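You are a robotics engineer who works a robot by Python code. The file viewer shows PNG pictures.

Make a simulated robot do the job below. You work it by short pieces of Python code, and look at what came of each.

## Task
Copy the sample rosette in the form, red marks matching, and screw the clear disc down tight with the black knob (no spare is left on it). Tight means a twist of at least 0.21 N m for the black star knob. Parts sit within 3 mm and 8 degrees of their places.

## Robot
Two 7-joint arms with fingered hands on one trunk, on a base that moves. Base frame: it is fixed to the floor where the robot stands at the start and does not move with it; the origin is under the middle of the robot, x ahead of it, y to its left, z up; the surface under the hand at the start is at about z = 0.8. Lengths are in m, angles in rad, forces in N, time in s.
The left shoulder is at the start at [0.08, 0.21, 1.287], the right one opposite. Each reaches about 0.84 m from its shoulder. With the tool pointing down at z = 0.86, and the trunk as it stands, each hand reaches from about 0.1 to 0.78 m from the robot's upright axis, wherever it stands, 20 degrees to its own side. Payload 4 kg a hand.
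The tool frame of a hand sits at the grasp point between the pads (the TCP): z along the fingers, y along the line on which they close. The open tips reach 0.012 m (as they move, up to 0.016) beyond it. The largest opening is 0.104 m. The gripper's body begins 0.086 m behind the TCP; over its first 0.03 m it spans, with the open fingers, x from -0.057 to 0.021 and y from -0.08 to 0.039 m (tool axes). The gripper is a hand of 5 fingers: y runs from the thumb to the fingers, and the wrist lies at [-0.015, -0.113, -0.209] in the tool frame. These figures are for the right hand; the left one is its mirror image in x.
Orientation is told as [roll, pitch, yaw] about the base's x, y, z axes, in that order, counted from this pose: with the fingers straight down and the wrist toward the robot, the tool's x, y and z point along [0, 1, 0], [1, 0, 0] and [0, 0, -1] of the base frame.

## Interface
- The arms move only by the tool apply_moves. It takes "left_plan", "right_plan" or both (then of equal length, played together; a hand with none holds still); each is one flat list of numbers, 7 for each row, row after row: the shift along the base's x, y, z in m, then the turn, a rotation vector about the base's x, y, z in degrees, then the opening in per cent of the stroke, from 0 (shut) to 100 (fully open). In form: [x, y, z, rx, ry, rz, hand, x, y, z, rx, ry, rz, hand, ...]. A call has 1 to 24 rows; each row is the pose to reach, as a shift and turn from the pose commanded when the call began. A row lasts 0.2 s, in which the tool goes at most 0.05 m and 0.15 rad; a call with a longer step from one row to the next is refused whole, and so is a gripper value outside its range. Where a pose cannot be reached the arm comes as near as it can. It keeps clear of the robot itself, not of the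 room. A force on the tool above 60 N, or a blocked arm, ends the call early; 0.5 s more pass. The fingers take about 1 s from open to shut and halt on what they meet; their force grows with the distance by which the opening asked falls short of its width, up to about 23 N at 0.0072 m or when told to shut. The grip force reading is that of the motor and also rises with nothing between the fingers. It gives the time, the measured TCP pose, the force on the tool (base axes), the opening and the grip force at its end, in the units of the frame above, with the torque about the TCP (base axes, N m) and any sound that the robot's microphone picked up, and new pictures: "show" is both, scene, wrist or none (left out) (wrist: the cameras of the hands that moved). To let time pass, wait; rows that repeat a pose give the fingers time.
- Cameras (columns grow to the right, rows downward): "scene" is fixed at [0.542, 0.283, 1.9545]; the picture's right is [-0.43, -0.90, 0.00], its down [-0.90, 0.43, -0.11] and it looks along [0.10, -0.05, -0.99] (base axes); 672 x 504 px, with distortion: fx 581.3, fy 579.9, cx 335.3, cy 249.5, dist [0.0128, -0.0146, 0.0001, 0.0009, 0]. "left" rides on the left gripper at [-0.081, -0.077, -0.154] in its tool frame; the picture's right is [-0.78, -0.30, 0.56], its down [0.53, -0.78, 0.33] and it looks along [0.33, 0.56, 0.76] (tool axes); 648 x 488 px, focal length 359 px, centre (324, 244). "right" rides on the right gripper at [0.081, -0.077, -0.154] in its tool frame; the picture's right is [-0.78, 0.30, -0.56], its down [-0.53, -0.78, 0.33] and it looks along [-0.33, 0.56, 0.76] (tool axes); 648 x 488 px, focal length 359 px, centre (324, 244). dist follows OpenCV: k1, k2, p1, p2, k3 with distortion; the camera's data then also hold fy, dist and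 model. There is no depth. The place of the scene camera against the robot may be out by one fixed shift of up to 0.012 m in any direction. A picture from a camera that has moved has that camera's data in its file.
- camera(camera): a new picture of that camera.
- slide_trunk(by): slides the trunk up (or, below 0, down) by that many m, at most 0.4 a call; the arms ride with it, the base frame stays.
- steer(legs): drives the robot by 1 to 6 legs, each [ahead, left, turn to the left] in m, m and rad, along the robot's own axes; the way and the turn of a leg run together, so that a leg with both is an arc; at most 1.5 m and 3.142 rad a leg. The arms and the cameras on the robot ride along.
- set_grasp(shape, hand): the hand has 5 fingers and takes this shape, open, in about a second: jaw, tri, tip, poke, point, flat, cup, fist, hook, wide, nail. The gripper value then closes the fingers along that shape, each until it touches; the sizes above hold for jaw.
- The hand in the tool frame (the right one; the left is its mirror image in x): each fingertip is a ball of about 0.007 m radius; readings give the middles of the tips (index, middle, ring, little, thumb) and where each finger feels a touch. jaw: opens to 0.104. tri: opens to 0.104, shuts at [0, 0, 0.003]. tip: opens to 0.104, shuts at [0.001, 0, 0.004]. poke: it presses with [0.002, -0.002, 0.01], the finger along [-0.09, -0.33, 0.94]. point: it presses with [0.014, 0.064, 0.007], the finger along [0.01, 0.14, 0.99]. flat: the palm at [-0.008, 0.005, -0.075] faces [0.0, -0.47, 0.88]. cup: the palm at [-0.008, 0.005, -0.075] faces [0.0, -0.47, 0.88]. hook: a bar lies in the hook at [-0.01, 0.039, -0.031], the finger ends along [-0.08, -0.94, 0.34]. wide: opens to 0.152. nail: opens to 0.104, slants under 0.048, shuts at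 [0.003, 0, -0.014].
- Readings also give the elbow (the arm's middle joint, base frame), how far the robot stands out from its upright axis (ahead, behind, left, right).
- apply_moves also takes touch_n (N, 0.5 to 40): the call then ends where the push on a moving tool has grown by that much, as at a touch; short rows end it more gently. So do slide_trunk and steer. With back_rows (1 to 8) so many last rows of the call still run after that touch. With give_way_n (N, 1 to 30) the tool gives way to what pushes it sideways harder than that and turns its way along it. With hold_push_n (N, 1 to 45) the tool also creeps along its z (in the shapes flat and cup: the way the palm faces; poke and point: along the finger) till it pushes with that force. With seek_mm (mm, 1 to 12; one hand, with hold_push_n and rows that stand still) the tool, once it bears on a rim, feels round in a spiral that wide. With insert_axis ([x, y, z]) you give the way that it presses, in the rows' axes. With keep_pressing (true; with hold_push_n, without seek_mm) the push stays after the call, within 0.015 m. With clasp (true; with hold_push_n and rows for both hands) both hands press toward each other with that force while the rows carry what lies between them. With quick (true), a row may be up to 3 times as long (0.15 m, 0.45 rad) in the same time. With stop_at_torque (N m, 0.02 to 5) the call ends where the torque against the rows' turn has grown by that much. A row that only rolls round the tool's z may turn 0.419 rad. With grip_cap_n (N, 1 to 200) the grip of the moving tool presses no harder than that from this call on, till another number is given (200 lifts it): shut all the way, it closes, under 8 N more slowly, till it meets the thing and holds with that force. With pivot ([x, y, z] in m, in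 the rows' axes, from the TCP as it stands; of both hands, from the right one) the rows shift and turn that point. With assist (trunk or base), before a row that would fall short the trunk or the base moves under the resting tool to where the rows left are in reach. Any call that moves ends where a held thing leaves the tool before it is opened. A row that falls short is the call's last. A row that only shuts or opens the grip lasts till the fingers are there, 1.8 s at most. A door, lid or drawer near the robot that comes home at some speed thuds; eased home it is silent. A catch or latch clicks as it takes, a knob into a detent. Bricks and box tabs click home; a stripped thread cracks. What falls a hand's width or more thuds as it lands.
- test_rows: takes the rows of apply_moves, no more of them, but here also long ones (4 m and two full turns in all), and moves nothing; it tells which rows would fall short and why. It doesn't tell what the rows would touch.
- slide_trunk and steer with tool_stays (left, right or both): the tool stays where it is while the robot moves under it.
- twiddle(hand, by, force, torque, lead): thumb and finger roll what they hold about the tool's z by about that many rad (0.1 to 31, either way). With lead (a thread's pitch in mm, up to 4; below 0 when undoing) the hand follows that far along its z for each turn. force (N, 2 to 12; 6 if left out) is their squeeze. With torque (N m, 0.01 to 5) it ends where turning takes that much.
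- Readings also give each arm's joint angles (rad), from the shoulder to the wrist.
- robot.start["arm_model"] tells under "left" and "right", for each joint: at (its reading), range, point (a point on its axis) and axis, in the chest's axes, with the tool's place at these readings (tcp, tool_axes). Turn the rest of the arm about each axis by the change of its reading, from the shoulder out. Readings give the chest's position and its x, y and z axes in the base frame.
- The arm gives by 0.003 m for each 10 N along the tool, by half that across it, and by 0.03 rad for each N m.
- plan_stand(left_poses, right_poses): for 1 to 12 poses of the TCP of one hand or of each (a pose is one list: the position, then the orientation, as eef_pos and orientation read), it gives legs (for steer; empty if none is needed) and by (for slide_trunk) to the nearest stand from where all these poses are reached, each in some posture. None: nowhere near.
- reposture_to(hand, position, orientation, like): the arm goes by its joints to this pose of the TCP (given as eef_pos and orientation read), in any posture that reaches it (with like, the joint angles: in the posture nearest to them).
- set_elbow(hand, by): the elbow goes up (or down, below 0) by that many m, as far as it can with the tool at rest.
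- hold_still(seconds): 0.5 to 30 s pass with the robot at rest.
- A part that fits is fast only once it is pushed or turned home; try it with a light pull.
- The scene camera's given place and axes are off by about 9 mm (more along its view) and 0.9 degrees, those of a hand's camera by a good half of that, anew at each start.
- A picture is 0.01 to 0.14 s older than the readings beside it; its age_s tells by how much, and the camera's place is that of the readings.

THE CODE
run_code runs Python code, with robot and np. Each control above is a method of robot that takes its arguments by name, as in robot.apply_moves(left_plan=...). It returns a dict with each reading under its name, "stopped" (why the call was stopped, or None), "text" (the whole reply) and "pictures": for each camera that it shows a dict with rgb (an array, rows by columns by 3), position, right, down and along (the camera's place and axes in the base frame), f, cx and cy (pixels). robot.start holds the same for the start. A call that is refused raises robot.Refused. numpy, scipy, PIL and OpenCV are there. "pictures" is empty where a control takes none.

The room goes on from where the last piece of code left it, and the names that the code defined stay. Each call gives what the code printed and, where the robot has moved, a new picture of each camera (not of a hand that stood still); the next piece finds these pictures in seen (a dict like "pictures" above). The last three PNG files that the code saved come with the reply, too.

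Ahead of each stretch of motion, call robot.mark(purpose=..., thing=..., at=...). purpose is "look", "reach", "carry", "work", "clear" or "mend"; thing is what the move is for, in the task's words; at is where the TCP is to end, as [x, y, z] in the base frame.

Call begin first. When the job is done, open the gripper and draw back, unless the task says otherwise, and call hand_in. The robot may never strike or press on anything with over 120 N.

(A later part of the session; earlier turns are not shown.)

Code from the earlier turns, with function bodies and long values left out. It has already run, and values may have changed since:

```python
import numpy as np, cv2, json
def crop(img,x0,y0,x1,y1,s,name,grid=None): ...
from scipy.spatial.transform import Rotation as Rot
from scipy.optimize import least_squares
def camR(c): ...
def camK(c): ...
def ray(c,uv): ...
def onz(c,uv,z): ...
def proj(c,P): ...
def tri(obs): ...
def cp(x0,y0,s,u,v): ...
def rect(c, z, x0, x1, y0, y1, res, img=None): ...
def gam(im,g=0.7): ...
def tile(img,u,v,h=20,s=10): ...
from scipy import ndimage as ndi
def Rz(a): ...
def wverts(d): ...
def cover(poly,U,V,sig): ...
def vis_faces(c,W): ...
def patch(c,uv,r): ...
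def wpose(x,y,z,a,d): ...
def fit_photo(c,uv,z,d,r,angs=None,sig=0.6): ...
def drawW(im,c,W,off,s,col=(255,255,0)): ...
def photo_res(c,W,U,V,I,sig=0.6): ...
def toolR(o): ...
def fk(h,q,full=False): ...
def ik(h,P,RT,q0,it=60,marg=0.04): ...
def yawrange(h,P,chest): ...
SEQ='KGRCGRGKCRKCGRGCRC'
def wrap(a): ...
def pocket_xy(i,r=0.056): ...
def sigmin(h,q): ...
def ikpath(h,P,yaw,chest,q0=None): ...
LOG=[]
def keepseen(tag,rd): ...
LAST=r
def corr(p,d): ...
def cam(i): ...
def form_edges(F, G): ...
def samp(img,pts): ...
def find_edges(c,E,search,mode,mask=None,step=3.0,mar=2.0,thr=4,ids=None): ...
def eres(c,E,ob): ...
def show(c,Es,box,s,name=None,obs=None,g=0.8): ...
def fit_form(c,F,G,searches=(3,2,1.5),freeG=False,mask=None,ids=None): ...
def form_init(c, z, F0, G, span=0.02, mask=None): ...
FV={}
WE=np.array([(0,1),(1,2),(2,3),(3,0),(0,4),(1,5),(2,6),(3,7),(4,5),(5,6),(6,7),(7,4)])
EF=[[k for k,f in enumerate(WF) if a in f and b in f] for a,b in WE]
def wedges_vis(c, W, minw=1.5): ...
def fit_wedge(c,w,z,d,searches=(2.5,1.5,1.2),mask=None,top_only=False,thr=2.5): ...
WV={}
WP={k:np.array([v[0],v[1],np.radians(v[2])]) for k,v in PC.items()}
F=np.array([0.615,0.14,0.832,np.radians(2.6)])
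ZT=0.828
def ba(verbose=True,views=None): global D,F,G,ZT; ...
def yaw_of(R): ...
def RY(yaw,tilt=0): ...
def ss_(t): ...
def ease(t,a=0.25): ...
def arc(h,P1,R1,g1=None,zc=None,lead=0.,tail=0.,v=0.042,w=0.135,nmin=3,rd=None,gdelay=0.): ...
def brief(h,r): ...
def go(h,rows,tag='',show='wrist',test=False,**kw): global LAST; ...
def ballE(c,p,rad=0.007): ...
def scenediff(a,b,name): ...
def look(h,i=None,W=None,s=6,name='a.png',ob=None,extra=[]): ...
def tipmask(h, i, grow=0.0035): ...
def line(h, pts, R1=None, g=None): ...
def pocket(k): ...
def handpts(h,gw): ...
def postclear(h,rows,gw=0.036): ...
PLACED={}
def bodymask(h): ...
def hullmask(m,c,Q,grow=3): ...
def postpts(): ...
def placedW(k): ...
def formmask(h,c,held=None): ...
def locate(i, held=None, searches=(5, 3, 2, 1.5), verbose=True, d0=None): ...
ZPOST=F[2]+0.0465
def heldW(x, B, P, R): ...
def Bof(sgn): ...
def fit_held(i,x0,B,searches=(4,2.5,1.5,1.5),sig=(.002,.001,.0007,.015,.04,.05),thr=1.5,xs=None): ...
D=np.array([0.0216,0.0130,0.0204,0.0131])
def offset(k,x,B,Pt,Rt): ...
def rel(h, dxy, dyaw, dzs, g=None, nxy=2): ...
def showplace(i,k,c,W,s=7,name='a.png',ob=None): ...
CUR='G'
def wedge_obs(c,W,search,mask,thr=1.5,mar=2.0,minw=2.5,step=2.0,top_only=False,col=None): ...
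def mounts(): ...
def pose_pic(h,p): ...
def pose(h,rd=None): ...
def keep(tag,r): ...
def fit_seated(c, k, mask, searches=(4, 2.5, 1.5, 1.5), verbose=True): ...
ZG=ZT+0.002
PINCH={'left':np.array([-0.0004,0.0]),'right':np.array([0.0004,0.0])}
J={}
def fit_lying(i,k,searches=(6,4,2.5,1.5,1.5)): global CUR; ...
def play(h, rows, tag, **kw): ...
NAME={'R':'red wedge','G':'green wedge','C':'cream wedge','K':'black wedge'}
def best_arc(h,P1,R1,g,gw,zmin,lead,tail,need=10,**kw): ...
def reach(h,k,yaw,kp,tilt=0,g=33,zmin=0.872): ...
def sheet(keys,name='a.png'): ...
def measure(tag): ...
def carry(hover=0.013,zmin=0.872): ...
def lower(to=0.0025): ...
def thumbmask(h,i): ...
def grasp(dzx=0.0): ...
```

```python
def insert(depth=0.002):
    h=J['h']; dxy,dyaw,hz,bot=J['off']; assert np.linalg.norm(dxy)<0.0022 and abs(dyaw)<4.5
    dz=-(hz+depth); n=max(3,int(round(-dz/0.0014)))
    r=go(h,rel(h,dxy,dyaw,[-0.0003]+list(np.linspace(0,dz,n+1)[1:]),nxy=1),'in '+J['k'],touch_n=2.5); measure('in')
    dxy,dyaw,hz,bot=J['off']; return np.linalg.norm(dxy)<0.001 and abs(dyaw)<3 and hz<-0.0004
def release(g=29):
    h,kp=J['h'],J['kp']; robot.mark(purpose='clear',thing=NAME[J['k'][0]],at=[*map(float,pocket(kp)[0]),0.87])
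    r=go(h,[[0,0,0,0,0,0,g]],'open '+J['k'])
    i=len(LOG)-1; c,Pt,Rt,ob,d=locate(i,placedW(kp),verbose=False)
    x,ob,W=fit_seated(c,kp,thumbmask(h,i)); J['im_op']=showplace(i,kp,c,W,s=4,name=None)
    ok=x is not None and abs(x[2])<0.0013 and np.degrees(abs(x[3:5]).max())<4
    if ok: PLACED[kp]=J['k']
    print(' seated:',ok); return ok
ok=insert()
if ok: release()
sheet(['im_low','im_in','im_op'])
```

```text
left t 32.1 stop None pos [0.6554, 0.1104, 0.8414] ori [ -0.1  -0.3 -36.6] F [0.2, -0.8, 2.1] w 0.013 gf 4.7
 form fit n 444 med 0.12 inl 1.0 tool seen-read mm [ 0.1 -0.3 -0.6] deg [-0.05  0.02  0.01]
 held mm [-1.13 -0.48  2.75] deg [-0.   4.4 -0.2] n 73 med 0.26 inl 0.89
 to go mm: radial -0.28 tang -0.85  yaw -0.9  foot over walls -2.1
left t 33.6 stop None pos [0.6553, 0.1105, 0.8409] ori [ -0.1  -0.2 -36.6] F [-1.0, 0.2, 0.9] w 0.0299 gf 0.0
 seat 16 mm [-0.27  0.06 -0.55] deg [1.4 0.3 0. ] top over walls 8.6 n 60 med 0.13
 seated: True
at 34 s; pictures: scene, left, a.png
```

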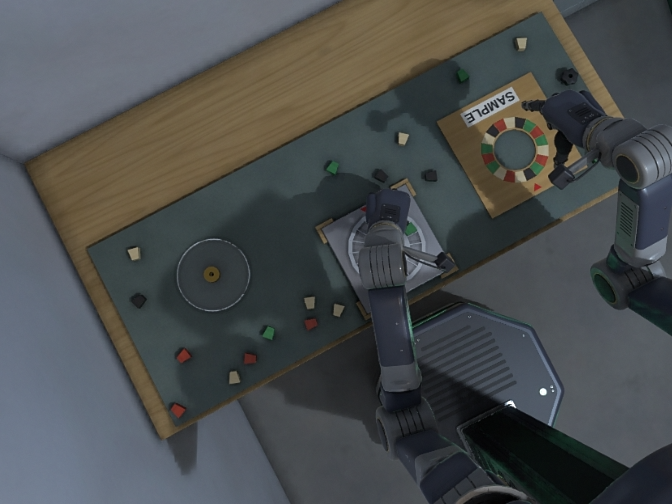

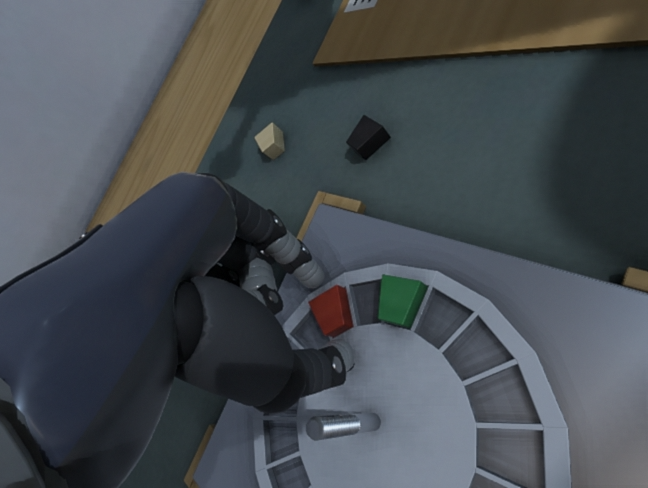

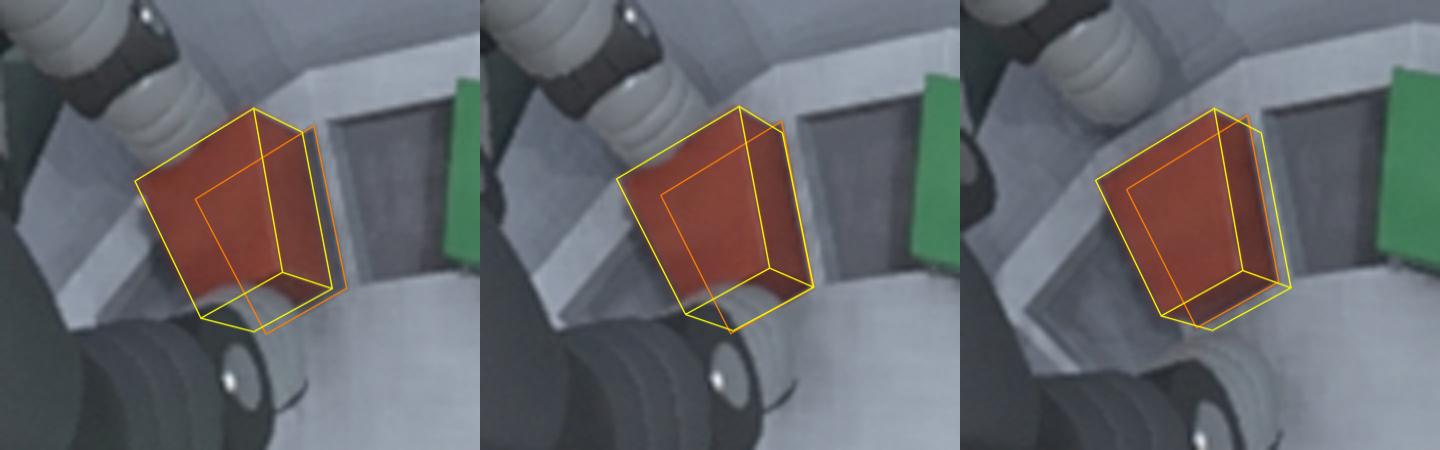

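```python
def fit_held(i,x0,B,searches=(4,2.5,1.5,1.5),sig=(.002,.001,.0007,.015,.04,.05),thr=1.5,xs=None,nofoot=False):
    h=LOG[i][1]; c=cam(i); P,R=pose(h,LOG[i][3]); m=thumbmask(h,i); x=np.array(x0 if xs is None else xs,float); sig=np.array(sig); x0=np.array(x0)
    if nofoot: x0=x.copy(); sig=np.array([.001,.001,.0007,.015,.03,.05])
    for s in searches:
        ob=wedge_obs(c,heldW(x,B,P,R),s,m,thr)
        if nofoot: ob=ob[ob[:,0]<8]
        def f(y):
            e=eres(c,heldW(y,B,P,R)[WE],ob); k=max(0.5,s/3.5); return np.r_[np.sign(e)*np.sqrt(k*k*np.log1p((e/k)**2))/1.0,(y-x0)/sig]
        o=least_squares(f,x,x_scale=[1e-3]*3+[.05]*3); x=o.x
    e=eres(c,heldW(x,B,P,R)[WE],ob); J['q']=np.mean(abs(e)<0.8)*min(1,len(ob)/45)
    print(' held mm',np.round(x[:3]*1e3,2),'deg',np.round(np.degrees(x[3:]),1),'n',len(ob),'med',np.median(abs(e)).round(2),'inl',np.mean(abs(e)<0.8).round(2))
    return x,ob
def measure(tag):
    h=J['h']; i=len(LOG)-1; P,R=pose(h); c,Pt,Rt,ob,d=locate(i,heldW(J['x'],J['B'],P,R))
    if tag!='in': FV[i]=ob
    J['x'],obw=fit_held(i,J['x0'],J['B'],xs=J['x'],nofoot=(tag=='in')); J['off']=offset(J['kp'],J['x'],J['B'],Pt,Rt)
    J['im_'+tag]=showplace(i,J['kp'],c,heldW(J['x'],J['B'],Pt,Rt),s=4,name=None)
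KEYS=['im_ly','im_gr','im_hov','im_low','im_in','im_op']
def rest_of_cycle(**kw):
    try:
        assert J['w'] is not None; grasp(); assert J['q']>0.7
        carry(**kw); assert J['q']>0.7
        lower(); assert J['q']>0.7
        if insert(): release()
    finally: sheet(KEYS)
def cycle(h,k,yaw,kp,**kw):
    reach(h,k,yaw,kp,**kw); rest_of_cycle()
import inspect
Dk=D.copy()
def ba2():
    global D,ZG,ZPOST
    ba(); D=Dk.copy(); ZG=ZT+0.002; ZPOST=F[2]+0.0465
EXTRA=[lambda x:np.array([(x[26]-0.8251)/0.0002])]
for j in [j for j in FV if LOG[j][0].startswith(('in ','open '))]: FV.pop(j)
ba2()
cycle('left','G3',-54,4)
```

```text
it 4 cost 450
left [  0.6  -1.    0.3 -11.7   7.9   0.8] sd [0.4 0.4 0.5 1.3 1.  1.6]
right [ 0.1 -1.2 -2.8  5.2 -0.6  9.1] sd [1.5 1.4 0.9 2.8 2.9 2.5]
scene [-3.3  4.8  0.8 -4.7  0.4 -0.8] sd [5.1 4.7 2.2 4.1 4.4 2.3]
F [0.61   0.1427 0.8273] 2.73 sd [0.4 0.4 0.5 2. ] G [44.73 67.6   2.   75.28] ZT 0.8251 D [21.74 13.17 20.52 13.24]
view noise [0.26 0.27 0.35 0.74 0.55 0.38]
 path rows 7 zc 0.872 post clearance 5 28
left t 35.5 stop None pos [0.8014, 0.1688, 0.851] ori [ -0.1  -0.2 -53.9] F [0.3, 0.0, 0.1] w 0.0345 gf 0.0
 lying G3 [0.8004 0.1677] 126.6 vs expected [-0.1  0.3] 0.2 n 81 inl 1.0
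left t 37.9 stop None pos [0.8011, 0.1677, 0.8283] ori [ -0.2   0.  -53.2] F [-0.2, 0.0, 0.1] w 0.0205 gf 4.7
 touch [[-0.0002, 0.0129, 0.0043], None, None, None, [-0.0004, -0.0088, 0.0028]]
 top by pose [-0.9 -0.3  2.1]
 held mm [-0.32  1.25  1.71] deg [0.1 1.1 2.1] n 83 med 0.2 inl 0.82
 path rows 10 zc 0.872 post clearance 20 26
left t 40.3 stop None pos [0.617, 0.2002, 0.8542] ori [  0.1  -0.2 -95. ] F [1.0, 0.2, -0.2] w 0.0194 gf 5.2
 form fit n 389 med 0.12 inl 1.0 tool seen-read mm [0.6 1.5 0.3] deg [0.08 0.02 0.05]
 held mm [-0.32  1.26  1.98] deg [ 0.2 -3.2 -1.7] n 75 med 0.2 inl 0.91
 to go mm: radial -1.46 tang -2.33  yaw -3.9  foot over walls 12.0
left t 41.2 stop None pos [0.6193, 0.1991, 0.8453] ori [  0.    0.2 -98.9] F [0.0, -0.2, -0.4] w 0.0204 gf 4.8
 form fit n 397 med 0.13 inl 1.0 tool seen-read mm [-0.2  0.4  0.1] deg [ 0.05 -0.03  0.  ]
 held mm [0.6  1.07 1.94] deg [ 0.3 -2.4 -0.3] n 80 med 0.24 inl 0.91
 to go mm: radial 0.27 tang 1.47  yaw 1.4  foot over walls 3.4
left t 42.8 stop stopped in row 5 (left hand): the force on the tool changed by as much as was asked; the commanded pose now lies on the row's line, as far along as the tool got pos [0.6175, 0.199, 0.8437] ori [ -0.1   0.1 -97.6] F [0.1, -0.3, -0.4] w 0.0208 gf 5.2
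 form fit n 388 med 0.12 inl 1.0 tool seen-read mm [ 0.1  0.4 -1. ] deg [ 0.1   0.   -0.03]
 held mm [0.46 0.96 1.9 ] deg [ 0.6 -0.4 -0.1] n 59 med 0.26 inl 0.9
 to go mm: radial 0.03 tang 0.01  yaw 0.3  foot over walls 0.8
at 43 s; pictures: scene, left, a.png
```

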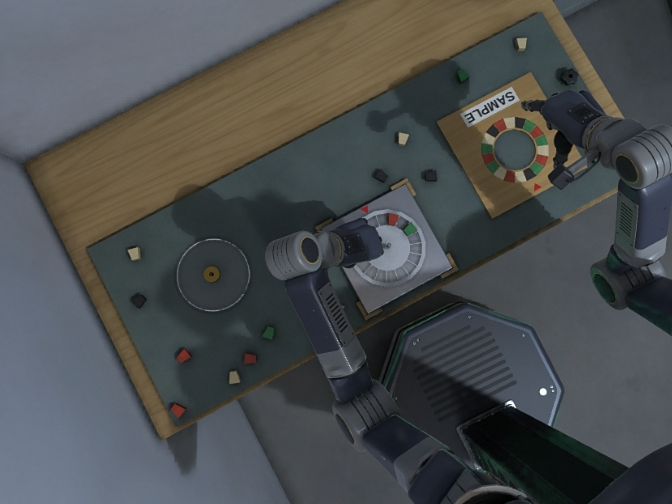

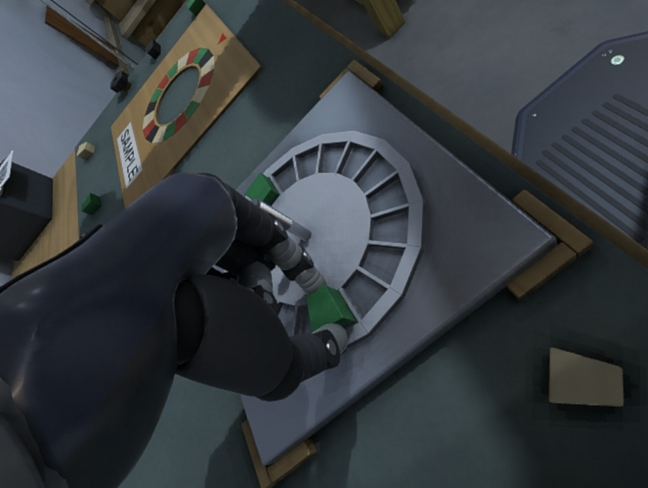

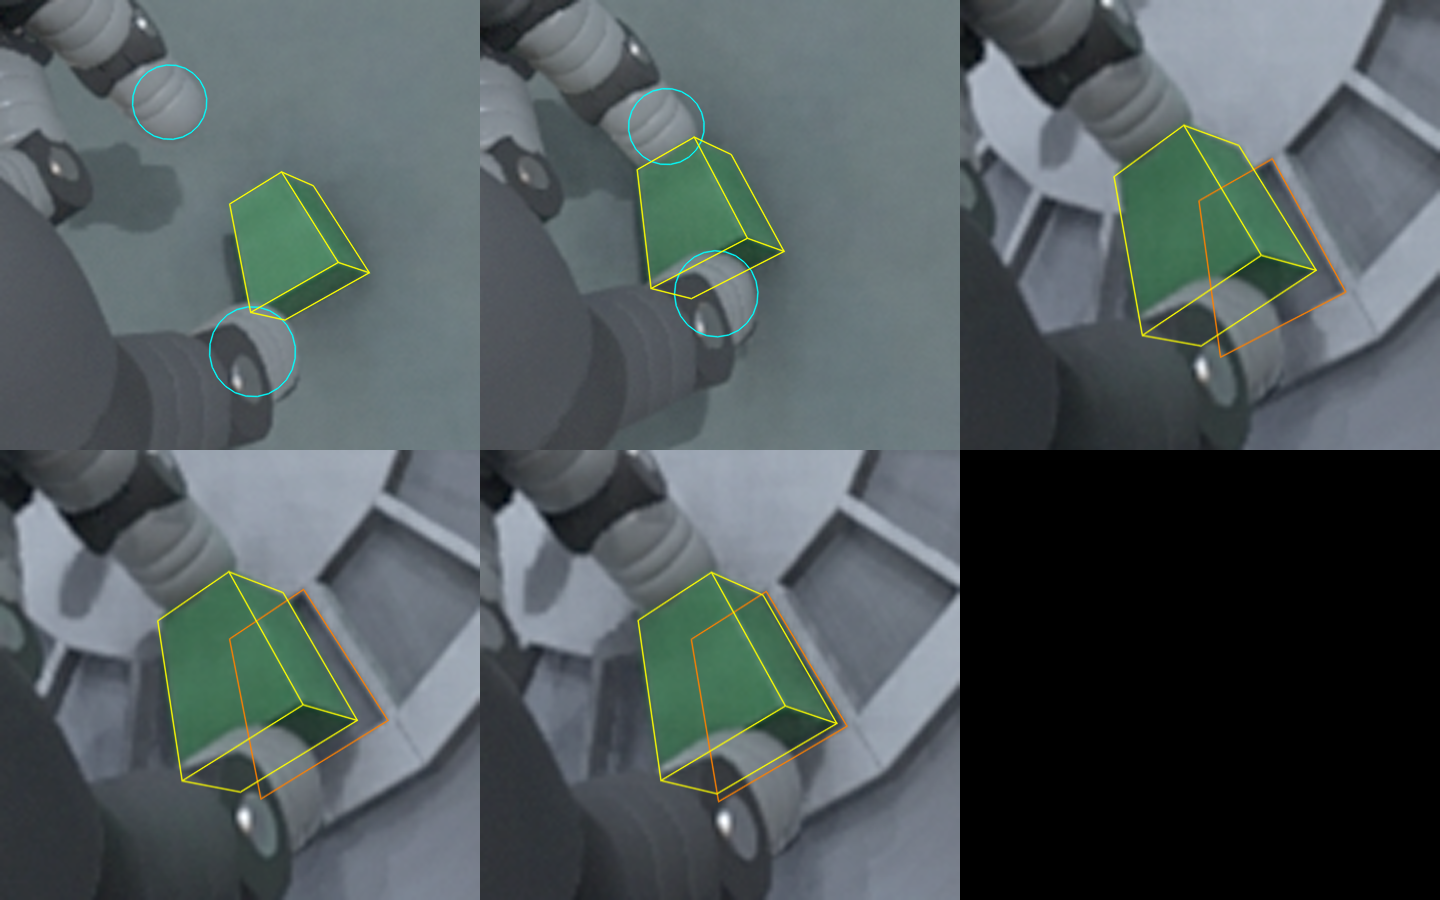

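```python
for j,(t_,n,p,rd) in enumerate(LOG):
    tc=rd.get(n+'_touch') if n!='scene' else None
    if tc and tc[0] and tc[4]: print(j,t_,'centre',np.round((np.array(tc[0])+tc[4])/2*1e3,2),'w',round((tc[0][1]-tc[4][1])*1e3,1),[x is not None for x in tc],'z read/cam',rd[n+'_eef_pos'][2],round(pose(n,rd)[0][2],4))
crop(gam(LOG[-1][2]['rgb']),285,265,385,365,10,'a.png')
crop(gam(LOG[-2][2]['rgb']),285,265,385,365,10,'b.png')
```

```text
12 grip G4 centre [-0.2 -0.1  3.3] w 21.6 [True, False, False, False, True] z read/cam 0.8256 0.8271
13 hover G4 centre [-0.3   0.55  3.35] w 22.5 [True, False, False, False, True] z read/cam 0.8571 0.8553
14 low G4 centre [-0.9   0.15  3.3 ] w 21.9 [True, False, False, False, True] z read/cam 0.8441 0.843
15 again centre [-0.9   0.15  3.3 ] w 21.9 [True, False, False, False, True] z read/cam 0.8441 0.843
16 in G4 centre [-0.95 -0.35  3.45] w 22.7 [True, False, False, False, True] z read/cam 0.8418 0.8425
19 grip R1 centre [-0.6 -0.9  3.9] w 22.6 [True, False, False, False, True] z read/cam 0.8266 0.8272
20 hover R1 centre [-0.4  -1.05  4.05] w 22.3 [True, False, False, False, True] z read/cam 0.8556 0.8548
21 low R1 centre [-0.05 -1.3   4.05] w 21.6 [True, False, False, False, True] z read/cam 0.8463 0.8466
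22 in R1 centre [-0.5  -0.3   4.75] w 23.4 [True, False, False, False, True] z read/cam 0.8414 0.8425
25 grip G3 centre [-0.3   2.05  3.55] w 21.7 [True, False, False, False, True] z read/cam 0.8283 0.8272
26 hover G3 centre [-0.9   1.85  3.7 ] w 22.5 [True, False, False, False, True] z read/cam 0.8542 0.8541
27 low G3 centre [-0.1   0.65  3.8 ] w 21.3 [True, False, False, False, True] z read/cam 0.8453 0.8456
28 in G3 centre [-0.35  0.85  3.2 ] w 21.9 [True, False, False, False, True] z read/cam 0.8437 0.8441
at 43 s; pictures: a.png, b.png
```

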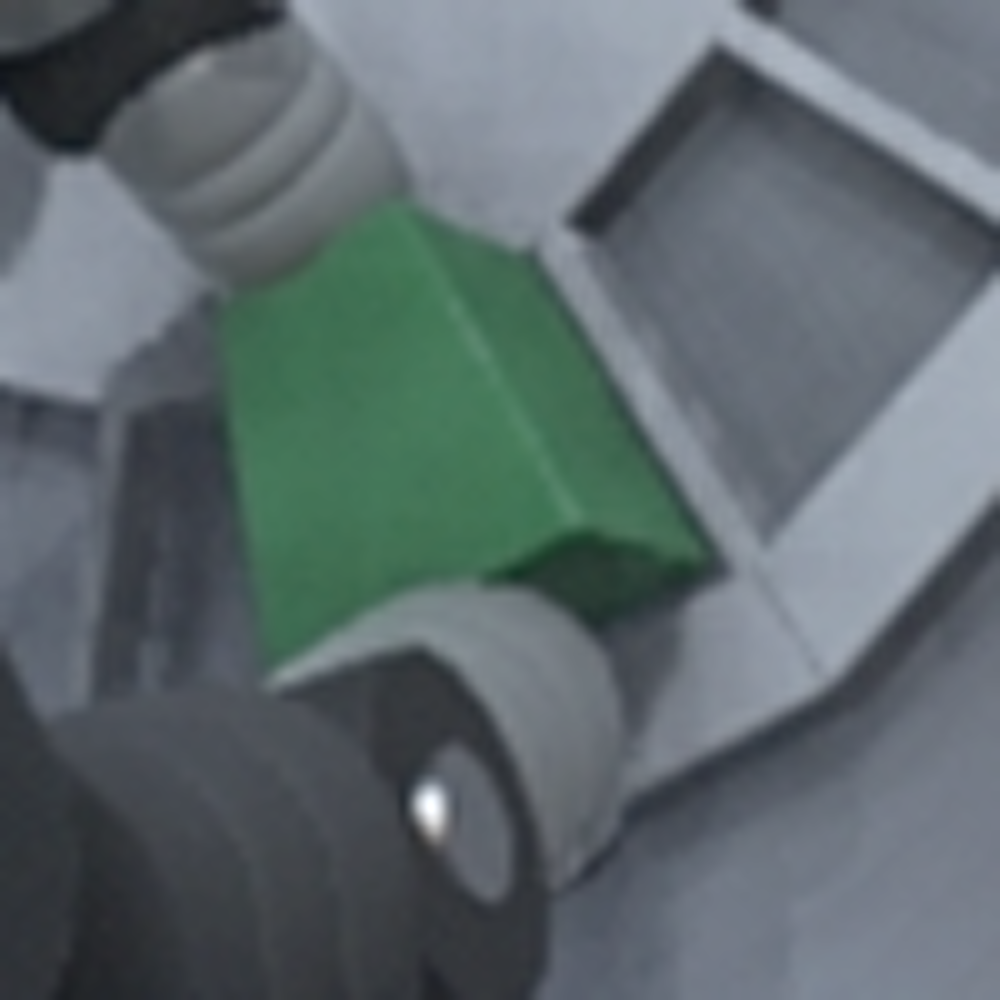

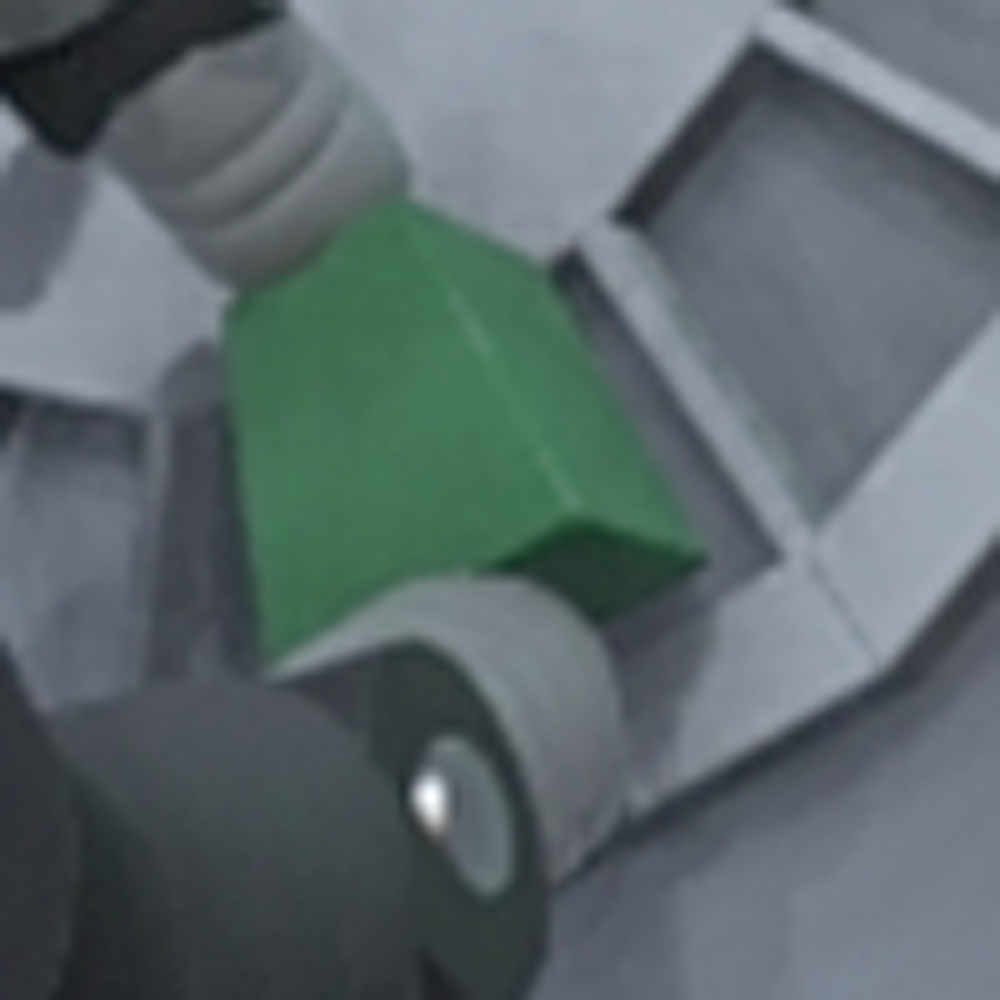

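```python
u=np.array([np.cos(np.radians(pocket(4)[1])),np.sin(np.radians(pocket(4)[1]))])
r=go('left',rel('left',u*0.0002,0,[-0.001,-0.002,-0.0026],nxy=1),'in G3',touch_n=4); measure('in'); print(r['left_touch'])
crop(gam(LOG[-1][2]['rgb']),285,265,385,365,10,'a.png')
```

```text
left t 43.8 stop None pos [0.6169, 0.1991, 0.8403] ori [ -0.1   0.1 -97.6] F [-0.6, 0.6, 0.9] w 0.0209 gf 5.2
 form fit n 393 med 0.12 inl 1.0 tool seen-read mm [0.4 0.7 0.2] deg [ 0.07 -0.04  0.06]
 held mm [0.33 0.8  1.87] deg [ 0.9  1.6 -0.6] n 60 med 0.22 inl 0.9
 to go mm: radial 0.01 tang 0.06  yaw -0.2  foot over walls -1.5
[[0.0, 0.0113, 0.004], None, None, None, [-0.0001, -0.0103, 0.0027]]
at 44 s; pictures: scene, a.png
```

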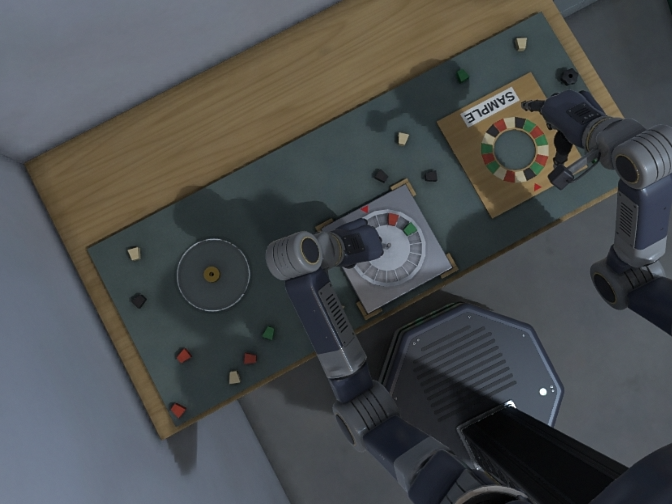

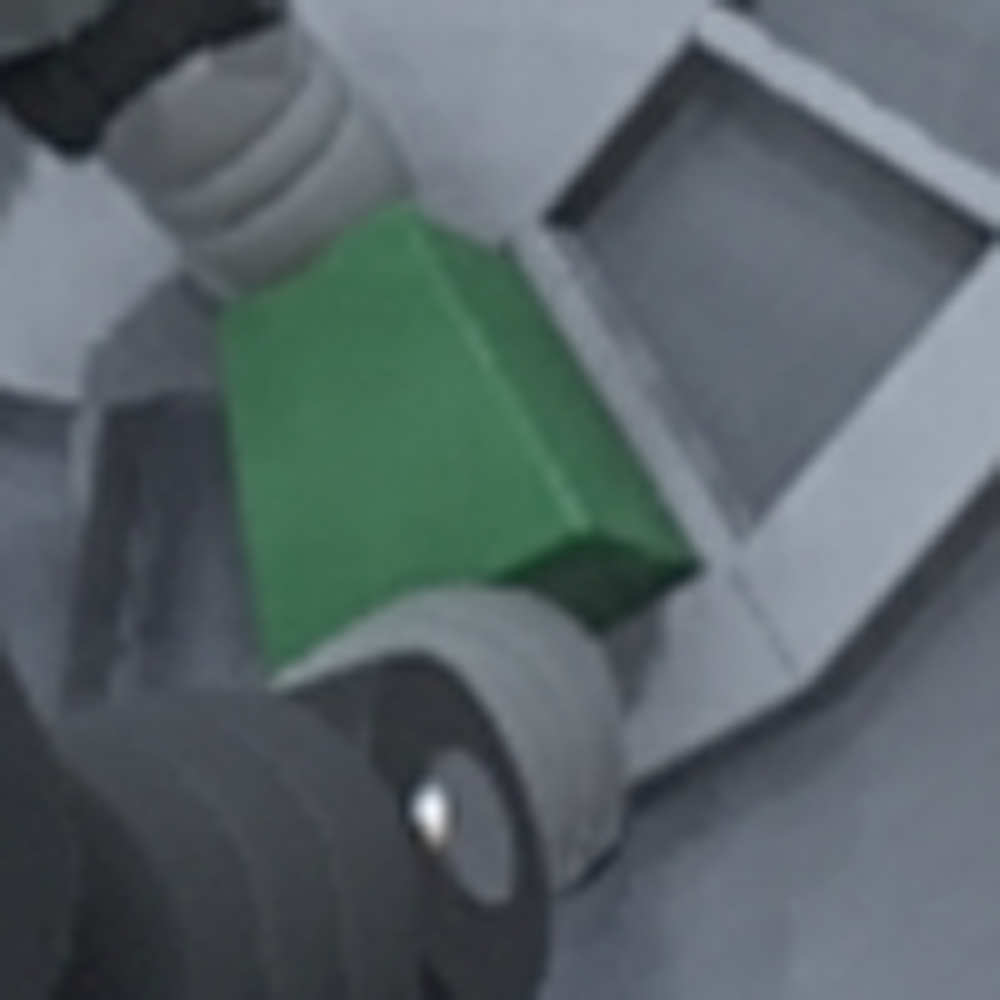

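```python
def insert(depth=0.0019):
    h=J['h']; dxy,dyaw,hz,bot=J['off']; assert np.linalg.norm(dxy)<0.0022 and abs(dyaw)<4.5
    dz=-(hz+depth); n=max(3,int(round(-dz/0.0016)))
    r=go(h,rel(h,dxy,dyaw,[-0.0003]+list(np.linspace(0,dz,n+1)[1:]),nxy=1),'in '+J['k'],touch_n=4); measure('in')
    dxy,dyaw,hz,bot=J['off']; return np.linalg.norm(dxy)<0.0011 and abs(dyaw)<3.5 and hz<-0.0004
def reach(h,k,yaw,kp,tilt=0,g=33,zmin=0.872):
    w=WP[k]; sgn=1 if abs(wrap(yaw-np.degrees(w[2])))<90 else -1; yaw=np.degrees(w[2])+(0 if sgn>0 else 180)
    assert SEQ[kp]==k[0] and kp not in PLACED and k not in PLACED.values()
    J.clear(); J.update(h=h,k=k,kp=kp,sgn=sgn,tilt=tilt,g=g)
    robot.mark(purpose='reach',thing=NAME[k[0]],at=[float(w[0]),float(w[1]),float(ZG)])
    rows=best_arc(h,[w[0],w[1],0.853],RY(yaw,tilt),g,0.032,zmin,1.3,1,gdelay=2)
    r=play(h,rows,'pre '+k); assert not r['stopped']
    J['w'],ob=fit_lying(len(LOG)-1,k)
    if J['w'] is not None: WV[len(LOG)-1,k]=ob
assert release()
cycle('left','R2',-96,5)
```

```text
left t 45.0 stop None pos [0.6167, 0.1987, 0.8402] ori [ -0.1   0.1 -97.6] F [-0.4, -0.2, -0.3] w 0.0301 gf 0.1
 seat 4 mm [-0.31  0.15  0.27] deg [-0.8 -0.2  0.5] top over walls 9.4 n 53 med 0.08
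 seated: True
 path rows 7 zc 0.872 post clearance 8 35
left t 46.7 stop None pos [0.5427, 0.3392, 0.8506] ori [  0.2  -0.1 -95.8] F [-0.8, 0.0, 0.2] w 0.0328 gf 0.1
 lying R2 [0.5417 0.3386] 84.0 vs expected [ 0.8 -0.4] -0.0 n 81 inl 0.98
left t 48.9 stop None pos [0.5416, 0.3408, 0.8264] ori [  0.2  -0.1 -95.8] F [0.0, 0.5, 0.2] w 0.0184 gf 5.0
 touch [[0.0007, 0.0083, 0.0039], None, None, None, [0.0, -0.0133, 0.0023]]
 top by pose [0.9 0.  1.7]
 held mm [-0.03 -1.4   1.96] deg [0.  0.4 0.4] n 70 med 0.19 inl 0.97
 path rows 7 zc 0.872 post clearance 17 28
left t 50.8 stop None pos [0.5996, 0.1981, 0.8556] ori [ -0.1   0.1 -77.2] F [-1.2, -1.1, -0.6] w 0.0161 gf 5.2
 form fit n 387 med 0.12 inl 1.0 tool seen-read mm [ 0.2  1.6 -0.1] deg [0.13 0.06 0.  ]
 held mm [ 0.59 -1.19  2.29] deg [ 0.3 -2.2  0.3] n 68 med 0.12 inl 0.97
 to go mm: radial -0.89 tang 1.08  yaw 0.3  foot over walls 13.5
left t 51.6 stop None pos [0.5996, 0.1968, 0.8457] ori [ -0.2   0.1 -76.7] F [-0.9, 0.7, 0.1] w 0.0161 gf 5.1
 form fit n 374 med 0.13 inl 1.0 tool seen-read mm [-0.1  0.5  0.4] deg [ 0.06 -0.03  0.02]
 held mm [ 0.4  -1.25  2.15] deg [ 0.3 -2.4  0.6] n 70 med 0.18 inl 0.97
 to go mm: radial 0.81 tang -0.57  yaw 0.1  foot over walls 3.4
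left t 52.7 stop None pos [0.5998, 0.1968, 0.842] ori [ -0.1   0.  -76.7] F [0.2, 0.1, 2.1] w 0.0161 gf 5.2
 form fit n 382 med 0.12 inl 1.0 tool seen-read mm [-0.4  0.2  0.4] deg [ 0.08  0.01 -0.01]
 held mm [ 0.48 -1.38  2.22] deg [ 0.5 -2.2  0.6] n 46 med 0.08 inl 0.87
 to go mm: radial -0.23 tang 0.43  yaw 0.0  foot over walls -1.0
left t 54.2 stop None pos [0.6005, 0.1975, 0.8408] ori [ -0.2   0.  -76.7] F [-0.3, 0.8, 1.8] w 0.0346 gf 0.0
 seat 5 mm [ 0.29 -0.19 -0.23] deg [-2.6 -1.2  0.4] top over walls 8.9 n 63 med 0.07
 seated: True
at 54 s; pictures: scene, left, a.png
```

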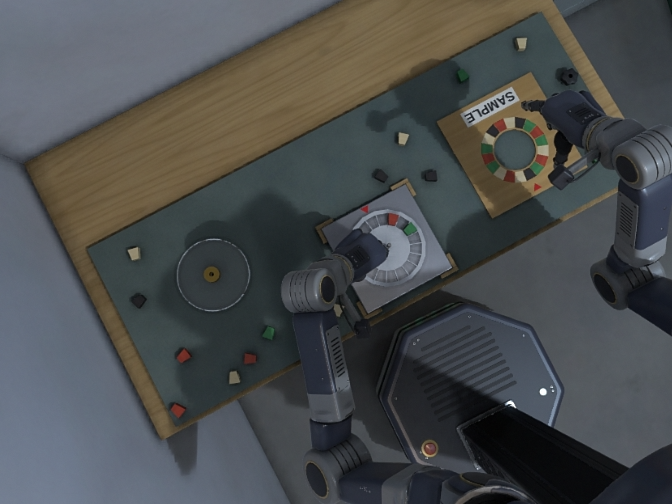

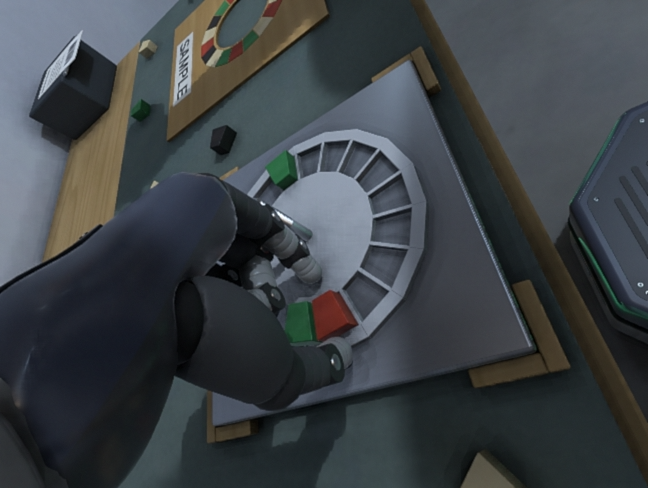

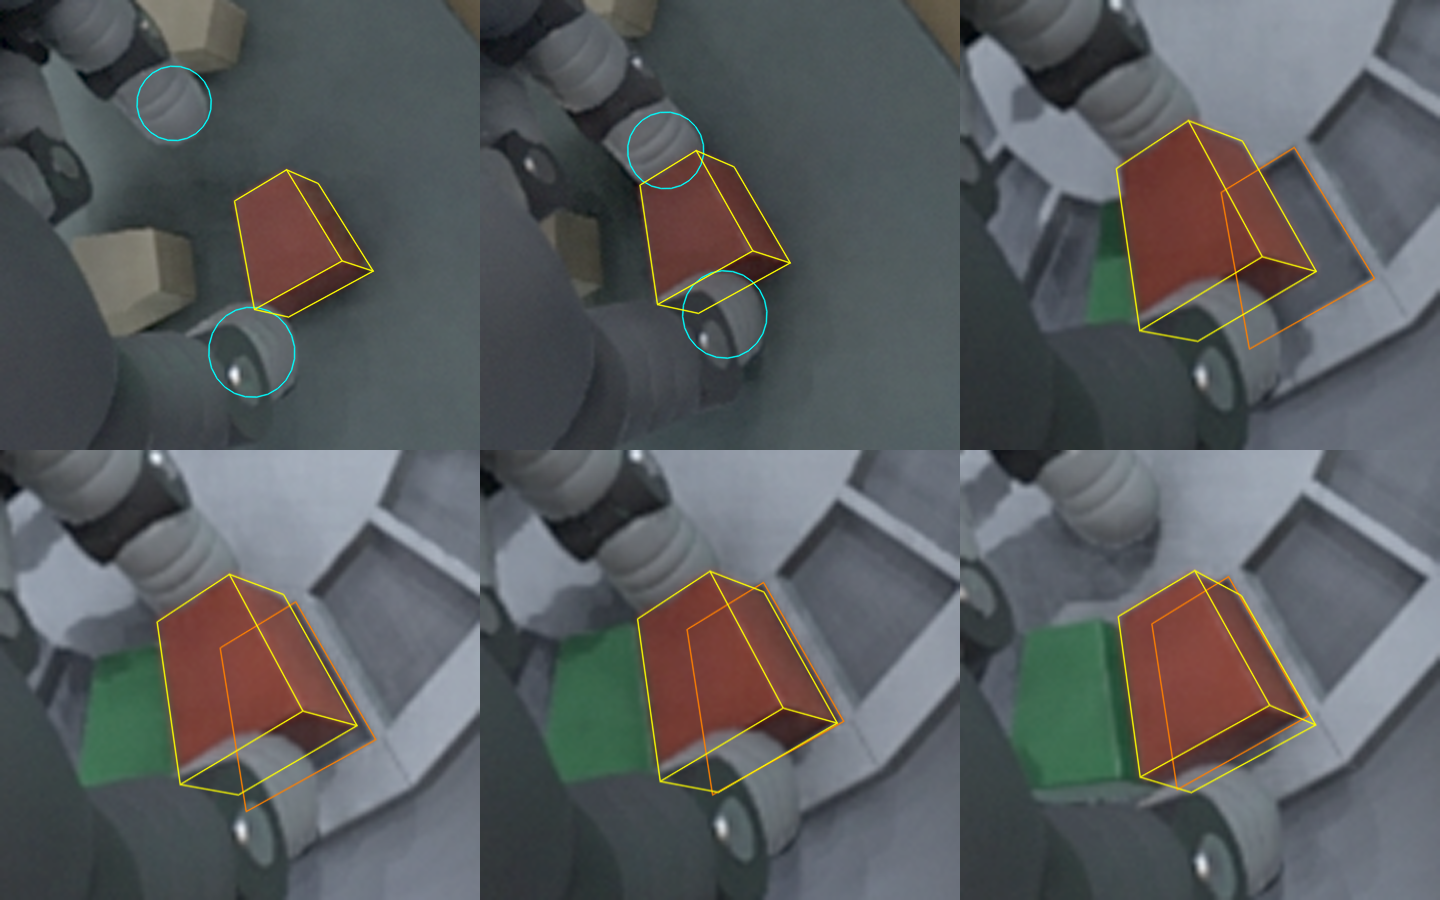

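```python
cycle('left','G5',-45,6)
```

```text
path rows 9 zc 0.872 post clearance 7 30
left t 56.4 stop None pos [0.5594, 0.4203, 0.8529] ori [ -0.2   0.2 -45.2] F [0.4, 0.7, 0.3] w 0.0303 gf 0.1
 lying G5 [0.5595 0.4195] 134.0 vs expected [-0.5  0.2] -0.5 n 71 inl 0.97
left t 58.7 stop None pos [0.5602, 0.4217, 0.8278] ori [  0.3  -0.1 -46.2] F [-0.6, 0.8, 0.2] w 0.0168 gf 5.1
 touch [[0.0004, 0.0098, 0.0037], None, None, None, [0.0003, -0.0118, 0.0024]]
 top by pose [-2.2  0.5  2.6]
 held mm [-1.36 -1.38  2.53] deg [ 0.1  0.9 -1. ] n 75 med 0.18 inl 0.88
 path rows 10 zc 0.872 post clearance 18 25
left t 61.0 stop None pos [0.5818, 0.1919, 0.8575] ori [ -0.1  -0.1 -58. ] F [0.0, 0.7, -0.3] w 0.0168 gf 5.4
 form fit n 350 med 0.12 inl 1.0 tool seen-read mm [-0.   0.7  0.9] deg [ 0.03 -0.05  0.03]
 held mm [-0.65 -1.24  2.75] deg [ 0.2 -2.5 -1.4] n 70 med 0.19 inl 0.96
 to go mm: radial -0.53 tang -0.26  yaw -0.5  foot over walls 15.0
left t 62.0 stop None pos [0.5824, 0.1909, 0.8449] ori [ -0.2  -0.1 -58.7] F [-0.3, -0.5, -0.2] w 0.0168 gf 5.0
 form fit n 340 med 0.12 inl 1.0 tool seen-read mm [0.  0.1 0.5] deg [ 0.04 -0.04 -0.07]
 held mm [-1.32 -1.21  2.5 ] deg [ 0.2  0.2 -1.1] n 70 med 0.19 inl 0.87
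 to go mm: radial 0.61 tang 0.27  yaw 0.3  foot over walls 1.4
left t 63.3 stop None pos [0.582, 0.1893, 0.8421] ori [ -0.2  -0.1 -58.7] F [0.2, 1.4, 1.1] w 0.0167 gf 4.6
 form fit n 339 med 0.12 inl 1.0 tool seen-read mm [0.5 0.4 0.3] deg [ 0.07 -0.04 -0.03]
 held mm [-1.16 -1.81  2.58] deg [ 0.6  1.3 -2.4] n 47 med 0.3 inl 0.94
 to go mm: radial 0.12 tang -0.13  yaw -1.0  foot over walls -1.5
left t 64.7 stop None pos [0.5823, 0.1888, 0.842] ori [ -0.2  -0.1 -58.7] F [-0.7, 0.0, -0.2] w 0.0318 gf 0.0
 seat 6 mm [-0.21  0.19  0.14] deg [-3.3 -1.3  0.7] top over walls 9.2 n 56 med 0.1
 seated: True
at 65 s; pictures: scene, left, a.png
```

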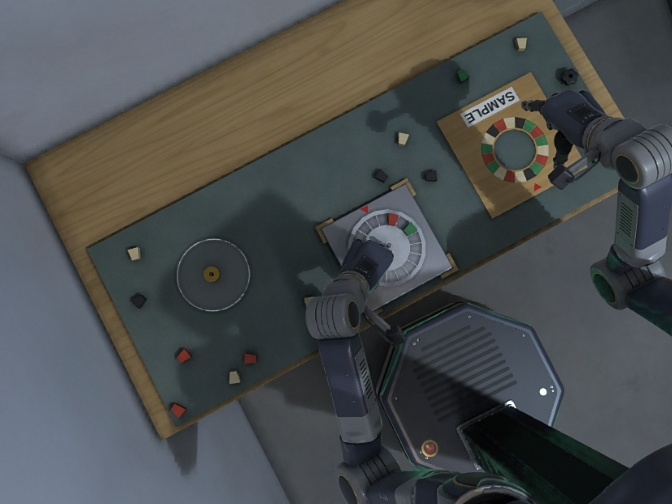

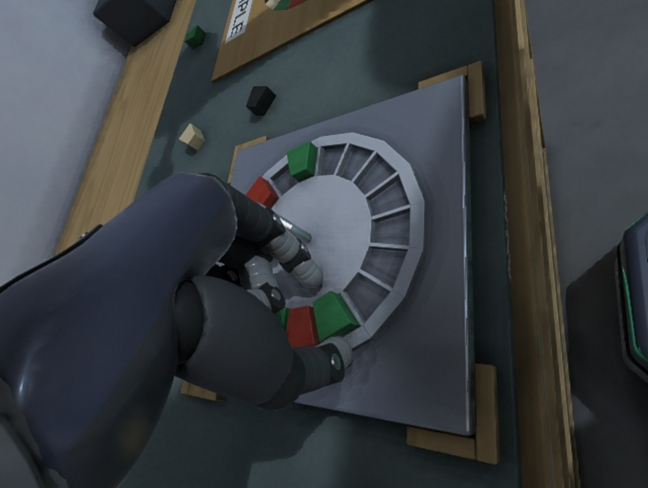

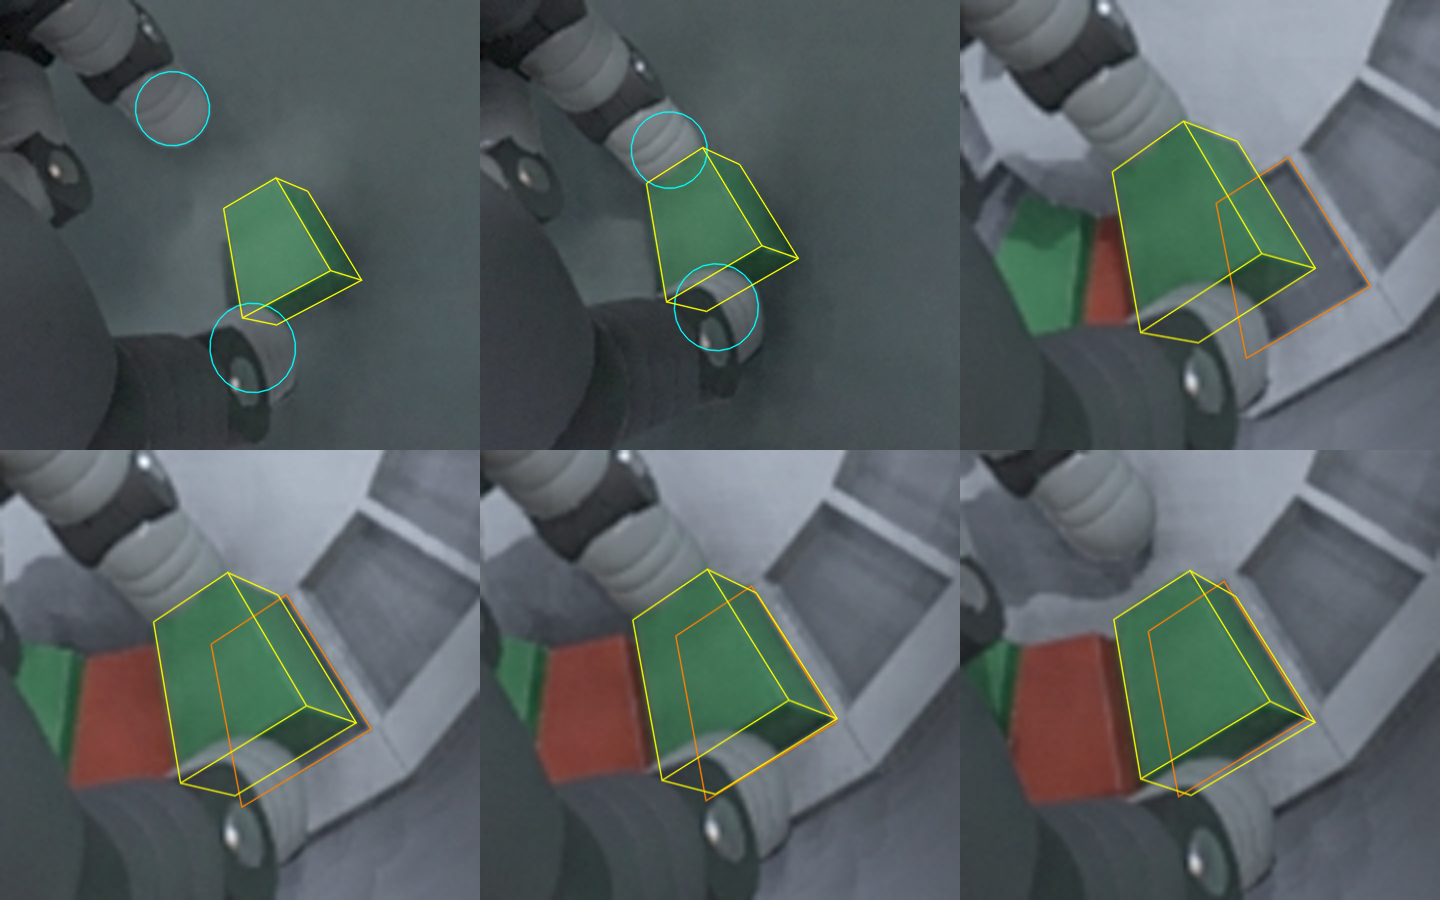

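```python
FEATF={'G':lambda p:p@np.array([-.5,1,-.5]),'R':lambda p:p@np.array([1,-.5,-.5]),'C':lambda p:np.minimum(p[:,0],p[:,1]+3)-p[:,2]}
def wedge_obs(c,W,search,mask,thr=1.5,mar=2.0,minw=2.5,step=2.0,top_only=False,col=None):
    col=CUR if col is None else col
    img=cv2.GaussianBlur(c['rgb'].astype(np.float32),(0,0),0.6); H_,W_=img.shape[:2]; out=[]; vf=vis_faces(c,W)
    uvW=proj(c,W); uv=uvW[WE]; cen=uvW.mean(0); ss=np.arange(-search-3,search+3.01,0.25); sm=ss[2:-2]
    for j in ([0,1,2,3] if top_only else wedges_vis(c,W,minw)):
        p,q=uv[j]; l=np.linalg.norm(q-p); inner=all(k in vf for k in EF[j]) and not top_only
        if l<2*mar+1:continue
        t=(q-p)/l; n=np.array([t[1],-t[0]]); k=max(1,int((l-2*mar)/step))
        if n@((p+q)/2-cen)<0:n=-n
        for s in mar+(np.arange(k)+.5)*(l-2*mar)/k:
            m=p+t*s
            if not(4<m[0]<W_-5 and 4<m[1]<H_-5):continue
            if mask is not None and mask[int(round(m[1])),int(round(m[0]))]:continue
            pr=samp(img,m+ss[:,None,None]*n+np.array([-1.5,-.5,.5,1.5])[None,:,None]*t).mean(1); dp=pr[4:]-pr[:-4]
            if inner: g=ndi.gaussian_filter1d(np.linalg.norm(dp,axis=1)/1.732,4.0)*1.3
            elif col=='K':
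                lp=np.log(pr+8); g=np.linalg.norm(lp[4:]-lp[:-4],axis=1)/1.732*40
            else: f=FEATF[col](pr); g=f[:-4]-f[4:]
            pk=[a for a in range(1,len(g)-1) if g[a]>=g[a-1] and g[a]>g[a+1] and g[a]>thr and abs(sm[a])<=search+0.5]
            if not pk:continue
            if inner or col!='K': a=max(pk,key=lambda a:g[a]*np.exp(-0.5*(sm[a]/search/1.5)**2))
            else: gm=max(g[a] for a in pk); a=[a for a in pk if g[a]>=0.4*gm][0]
            lo,hi=max(0,a-6),min(len(g),a+7)
            w=np.clip(g[lo:hi]-0.6*g[a],0,None); out.append((j,*(m+(w*sm[lo:hi]).sum()/w.sum()*n),g[a]))
    return np.array(out).reshape(-1,4)
reach('left','C3',-20,15)
assert J['w'] is not None; grasp(); assert J['q']>0.7; carry(); sheet(KEYS)
```

```text
path rows 9 zc 0.872 post clearance 6 24
left t 67.0 stop None pos [0.5778, 0.3265, 0.8532] ori [ -0.1  -0.1 -19.9] F [0.9, 0.1, 0.2] w 0.0345 gf 0.0
 lying C3 [0.5772 0.3242] -18.0 vs expected [-0.3  0.2] 2.0 n 84 inl 1.0
left t 69.5 stop None pos [0.5782, 0.327, 0.8264] ori [ -0.1   0.1 -18. ] F [-0.5, 0.3, 0.2] w 0.0191 gf 5.0
 touch [[0.0009, 0.0129, 0.0035], None, None, None, [0.0003, -0.0084, 0.0032]]
 top by pose [-0.2 -0.   0.9]
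 held mm [-1.03  0.73  0.86] deg [-0.1  0.7  1. ] n 79 med 0.25 inl 0.94
 path rows 10 zc 0.902 post clearance 13 13
left t 72.0 stop None pos [0.6422, 0.0973, 0.8544] ori [  0.3  -0.1 -55.9] F [0.5, 0.0, 0.5] w 0.0186 gf 5.0
 form fit n 481 med 0.07 inl 1.0 tool seen-read mm [-0.6 -0.9 -0.8] deg [-0.04  0.   -0.01]
 held mm [-0.81  1.19  1.03] deg [0.  0.5 1.2] n 78 med 0.1 inl 0.99
 to go mm: radial -1.42 tang -1.02  yaw -0.1  foot over walls 12.1
at 72 s; pictures: scene, left, a.png
```

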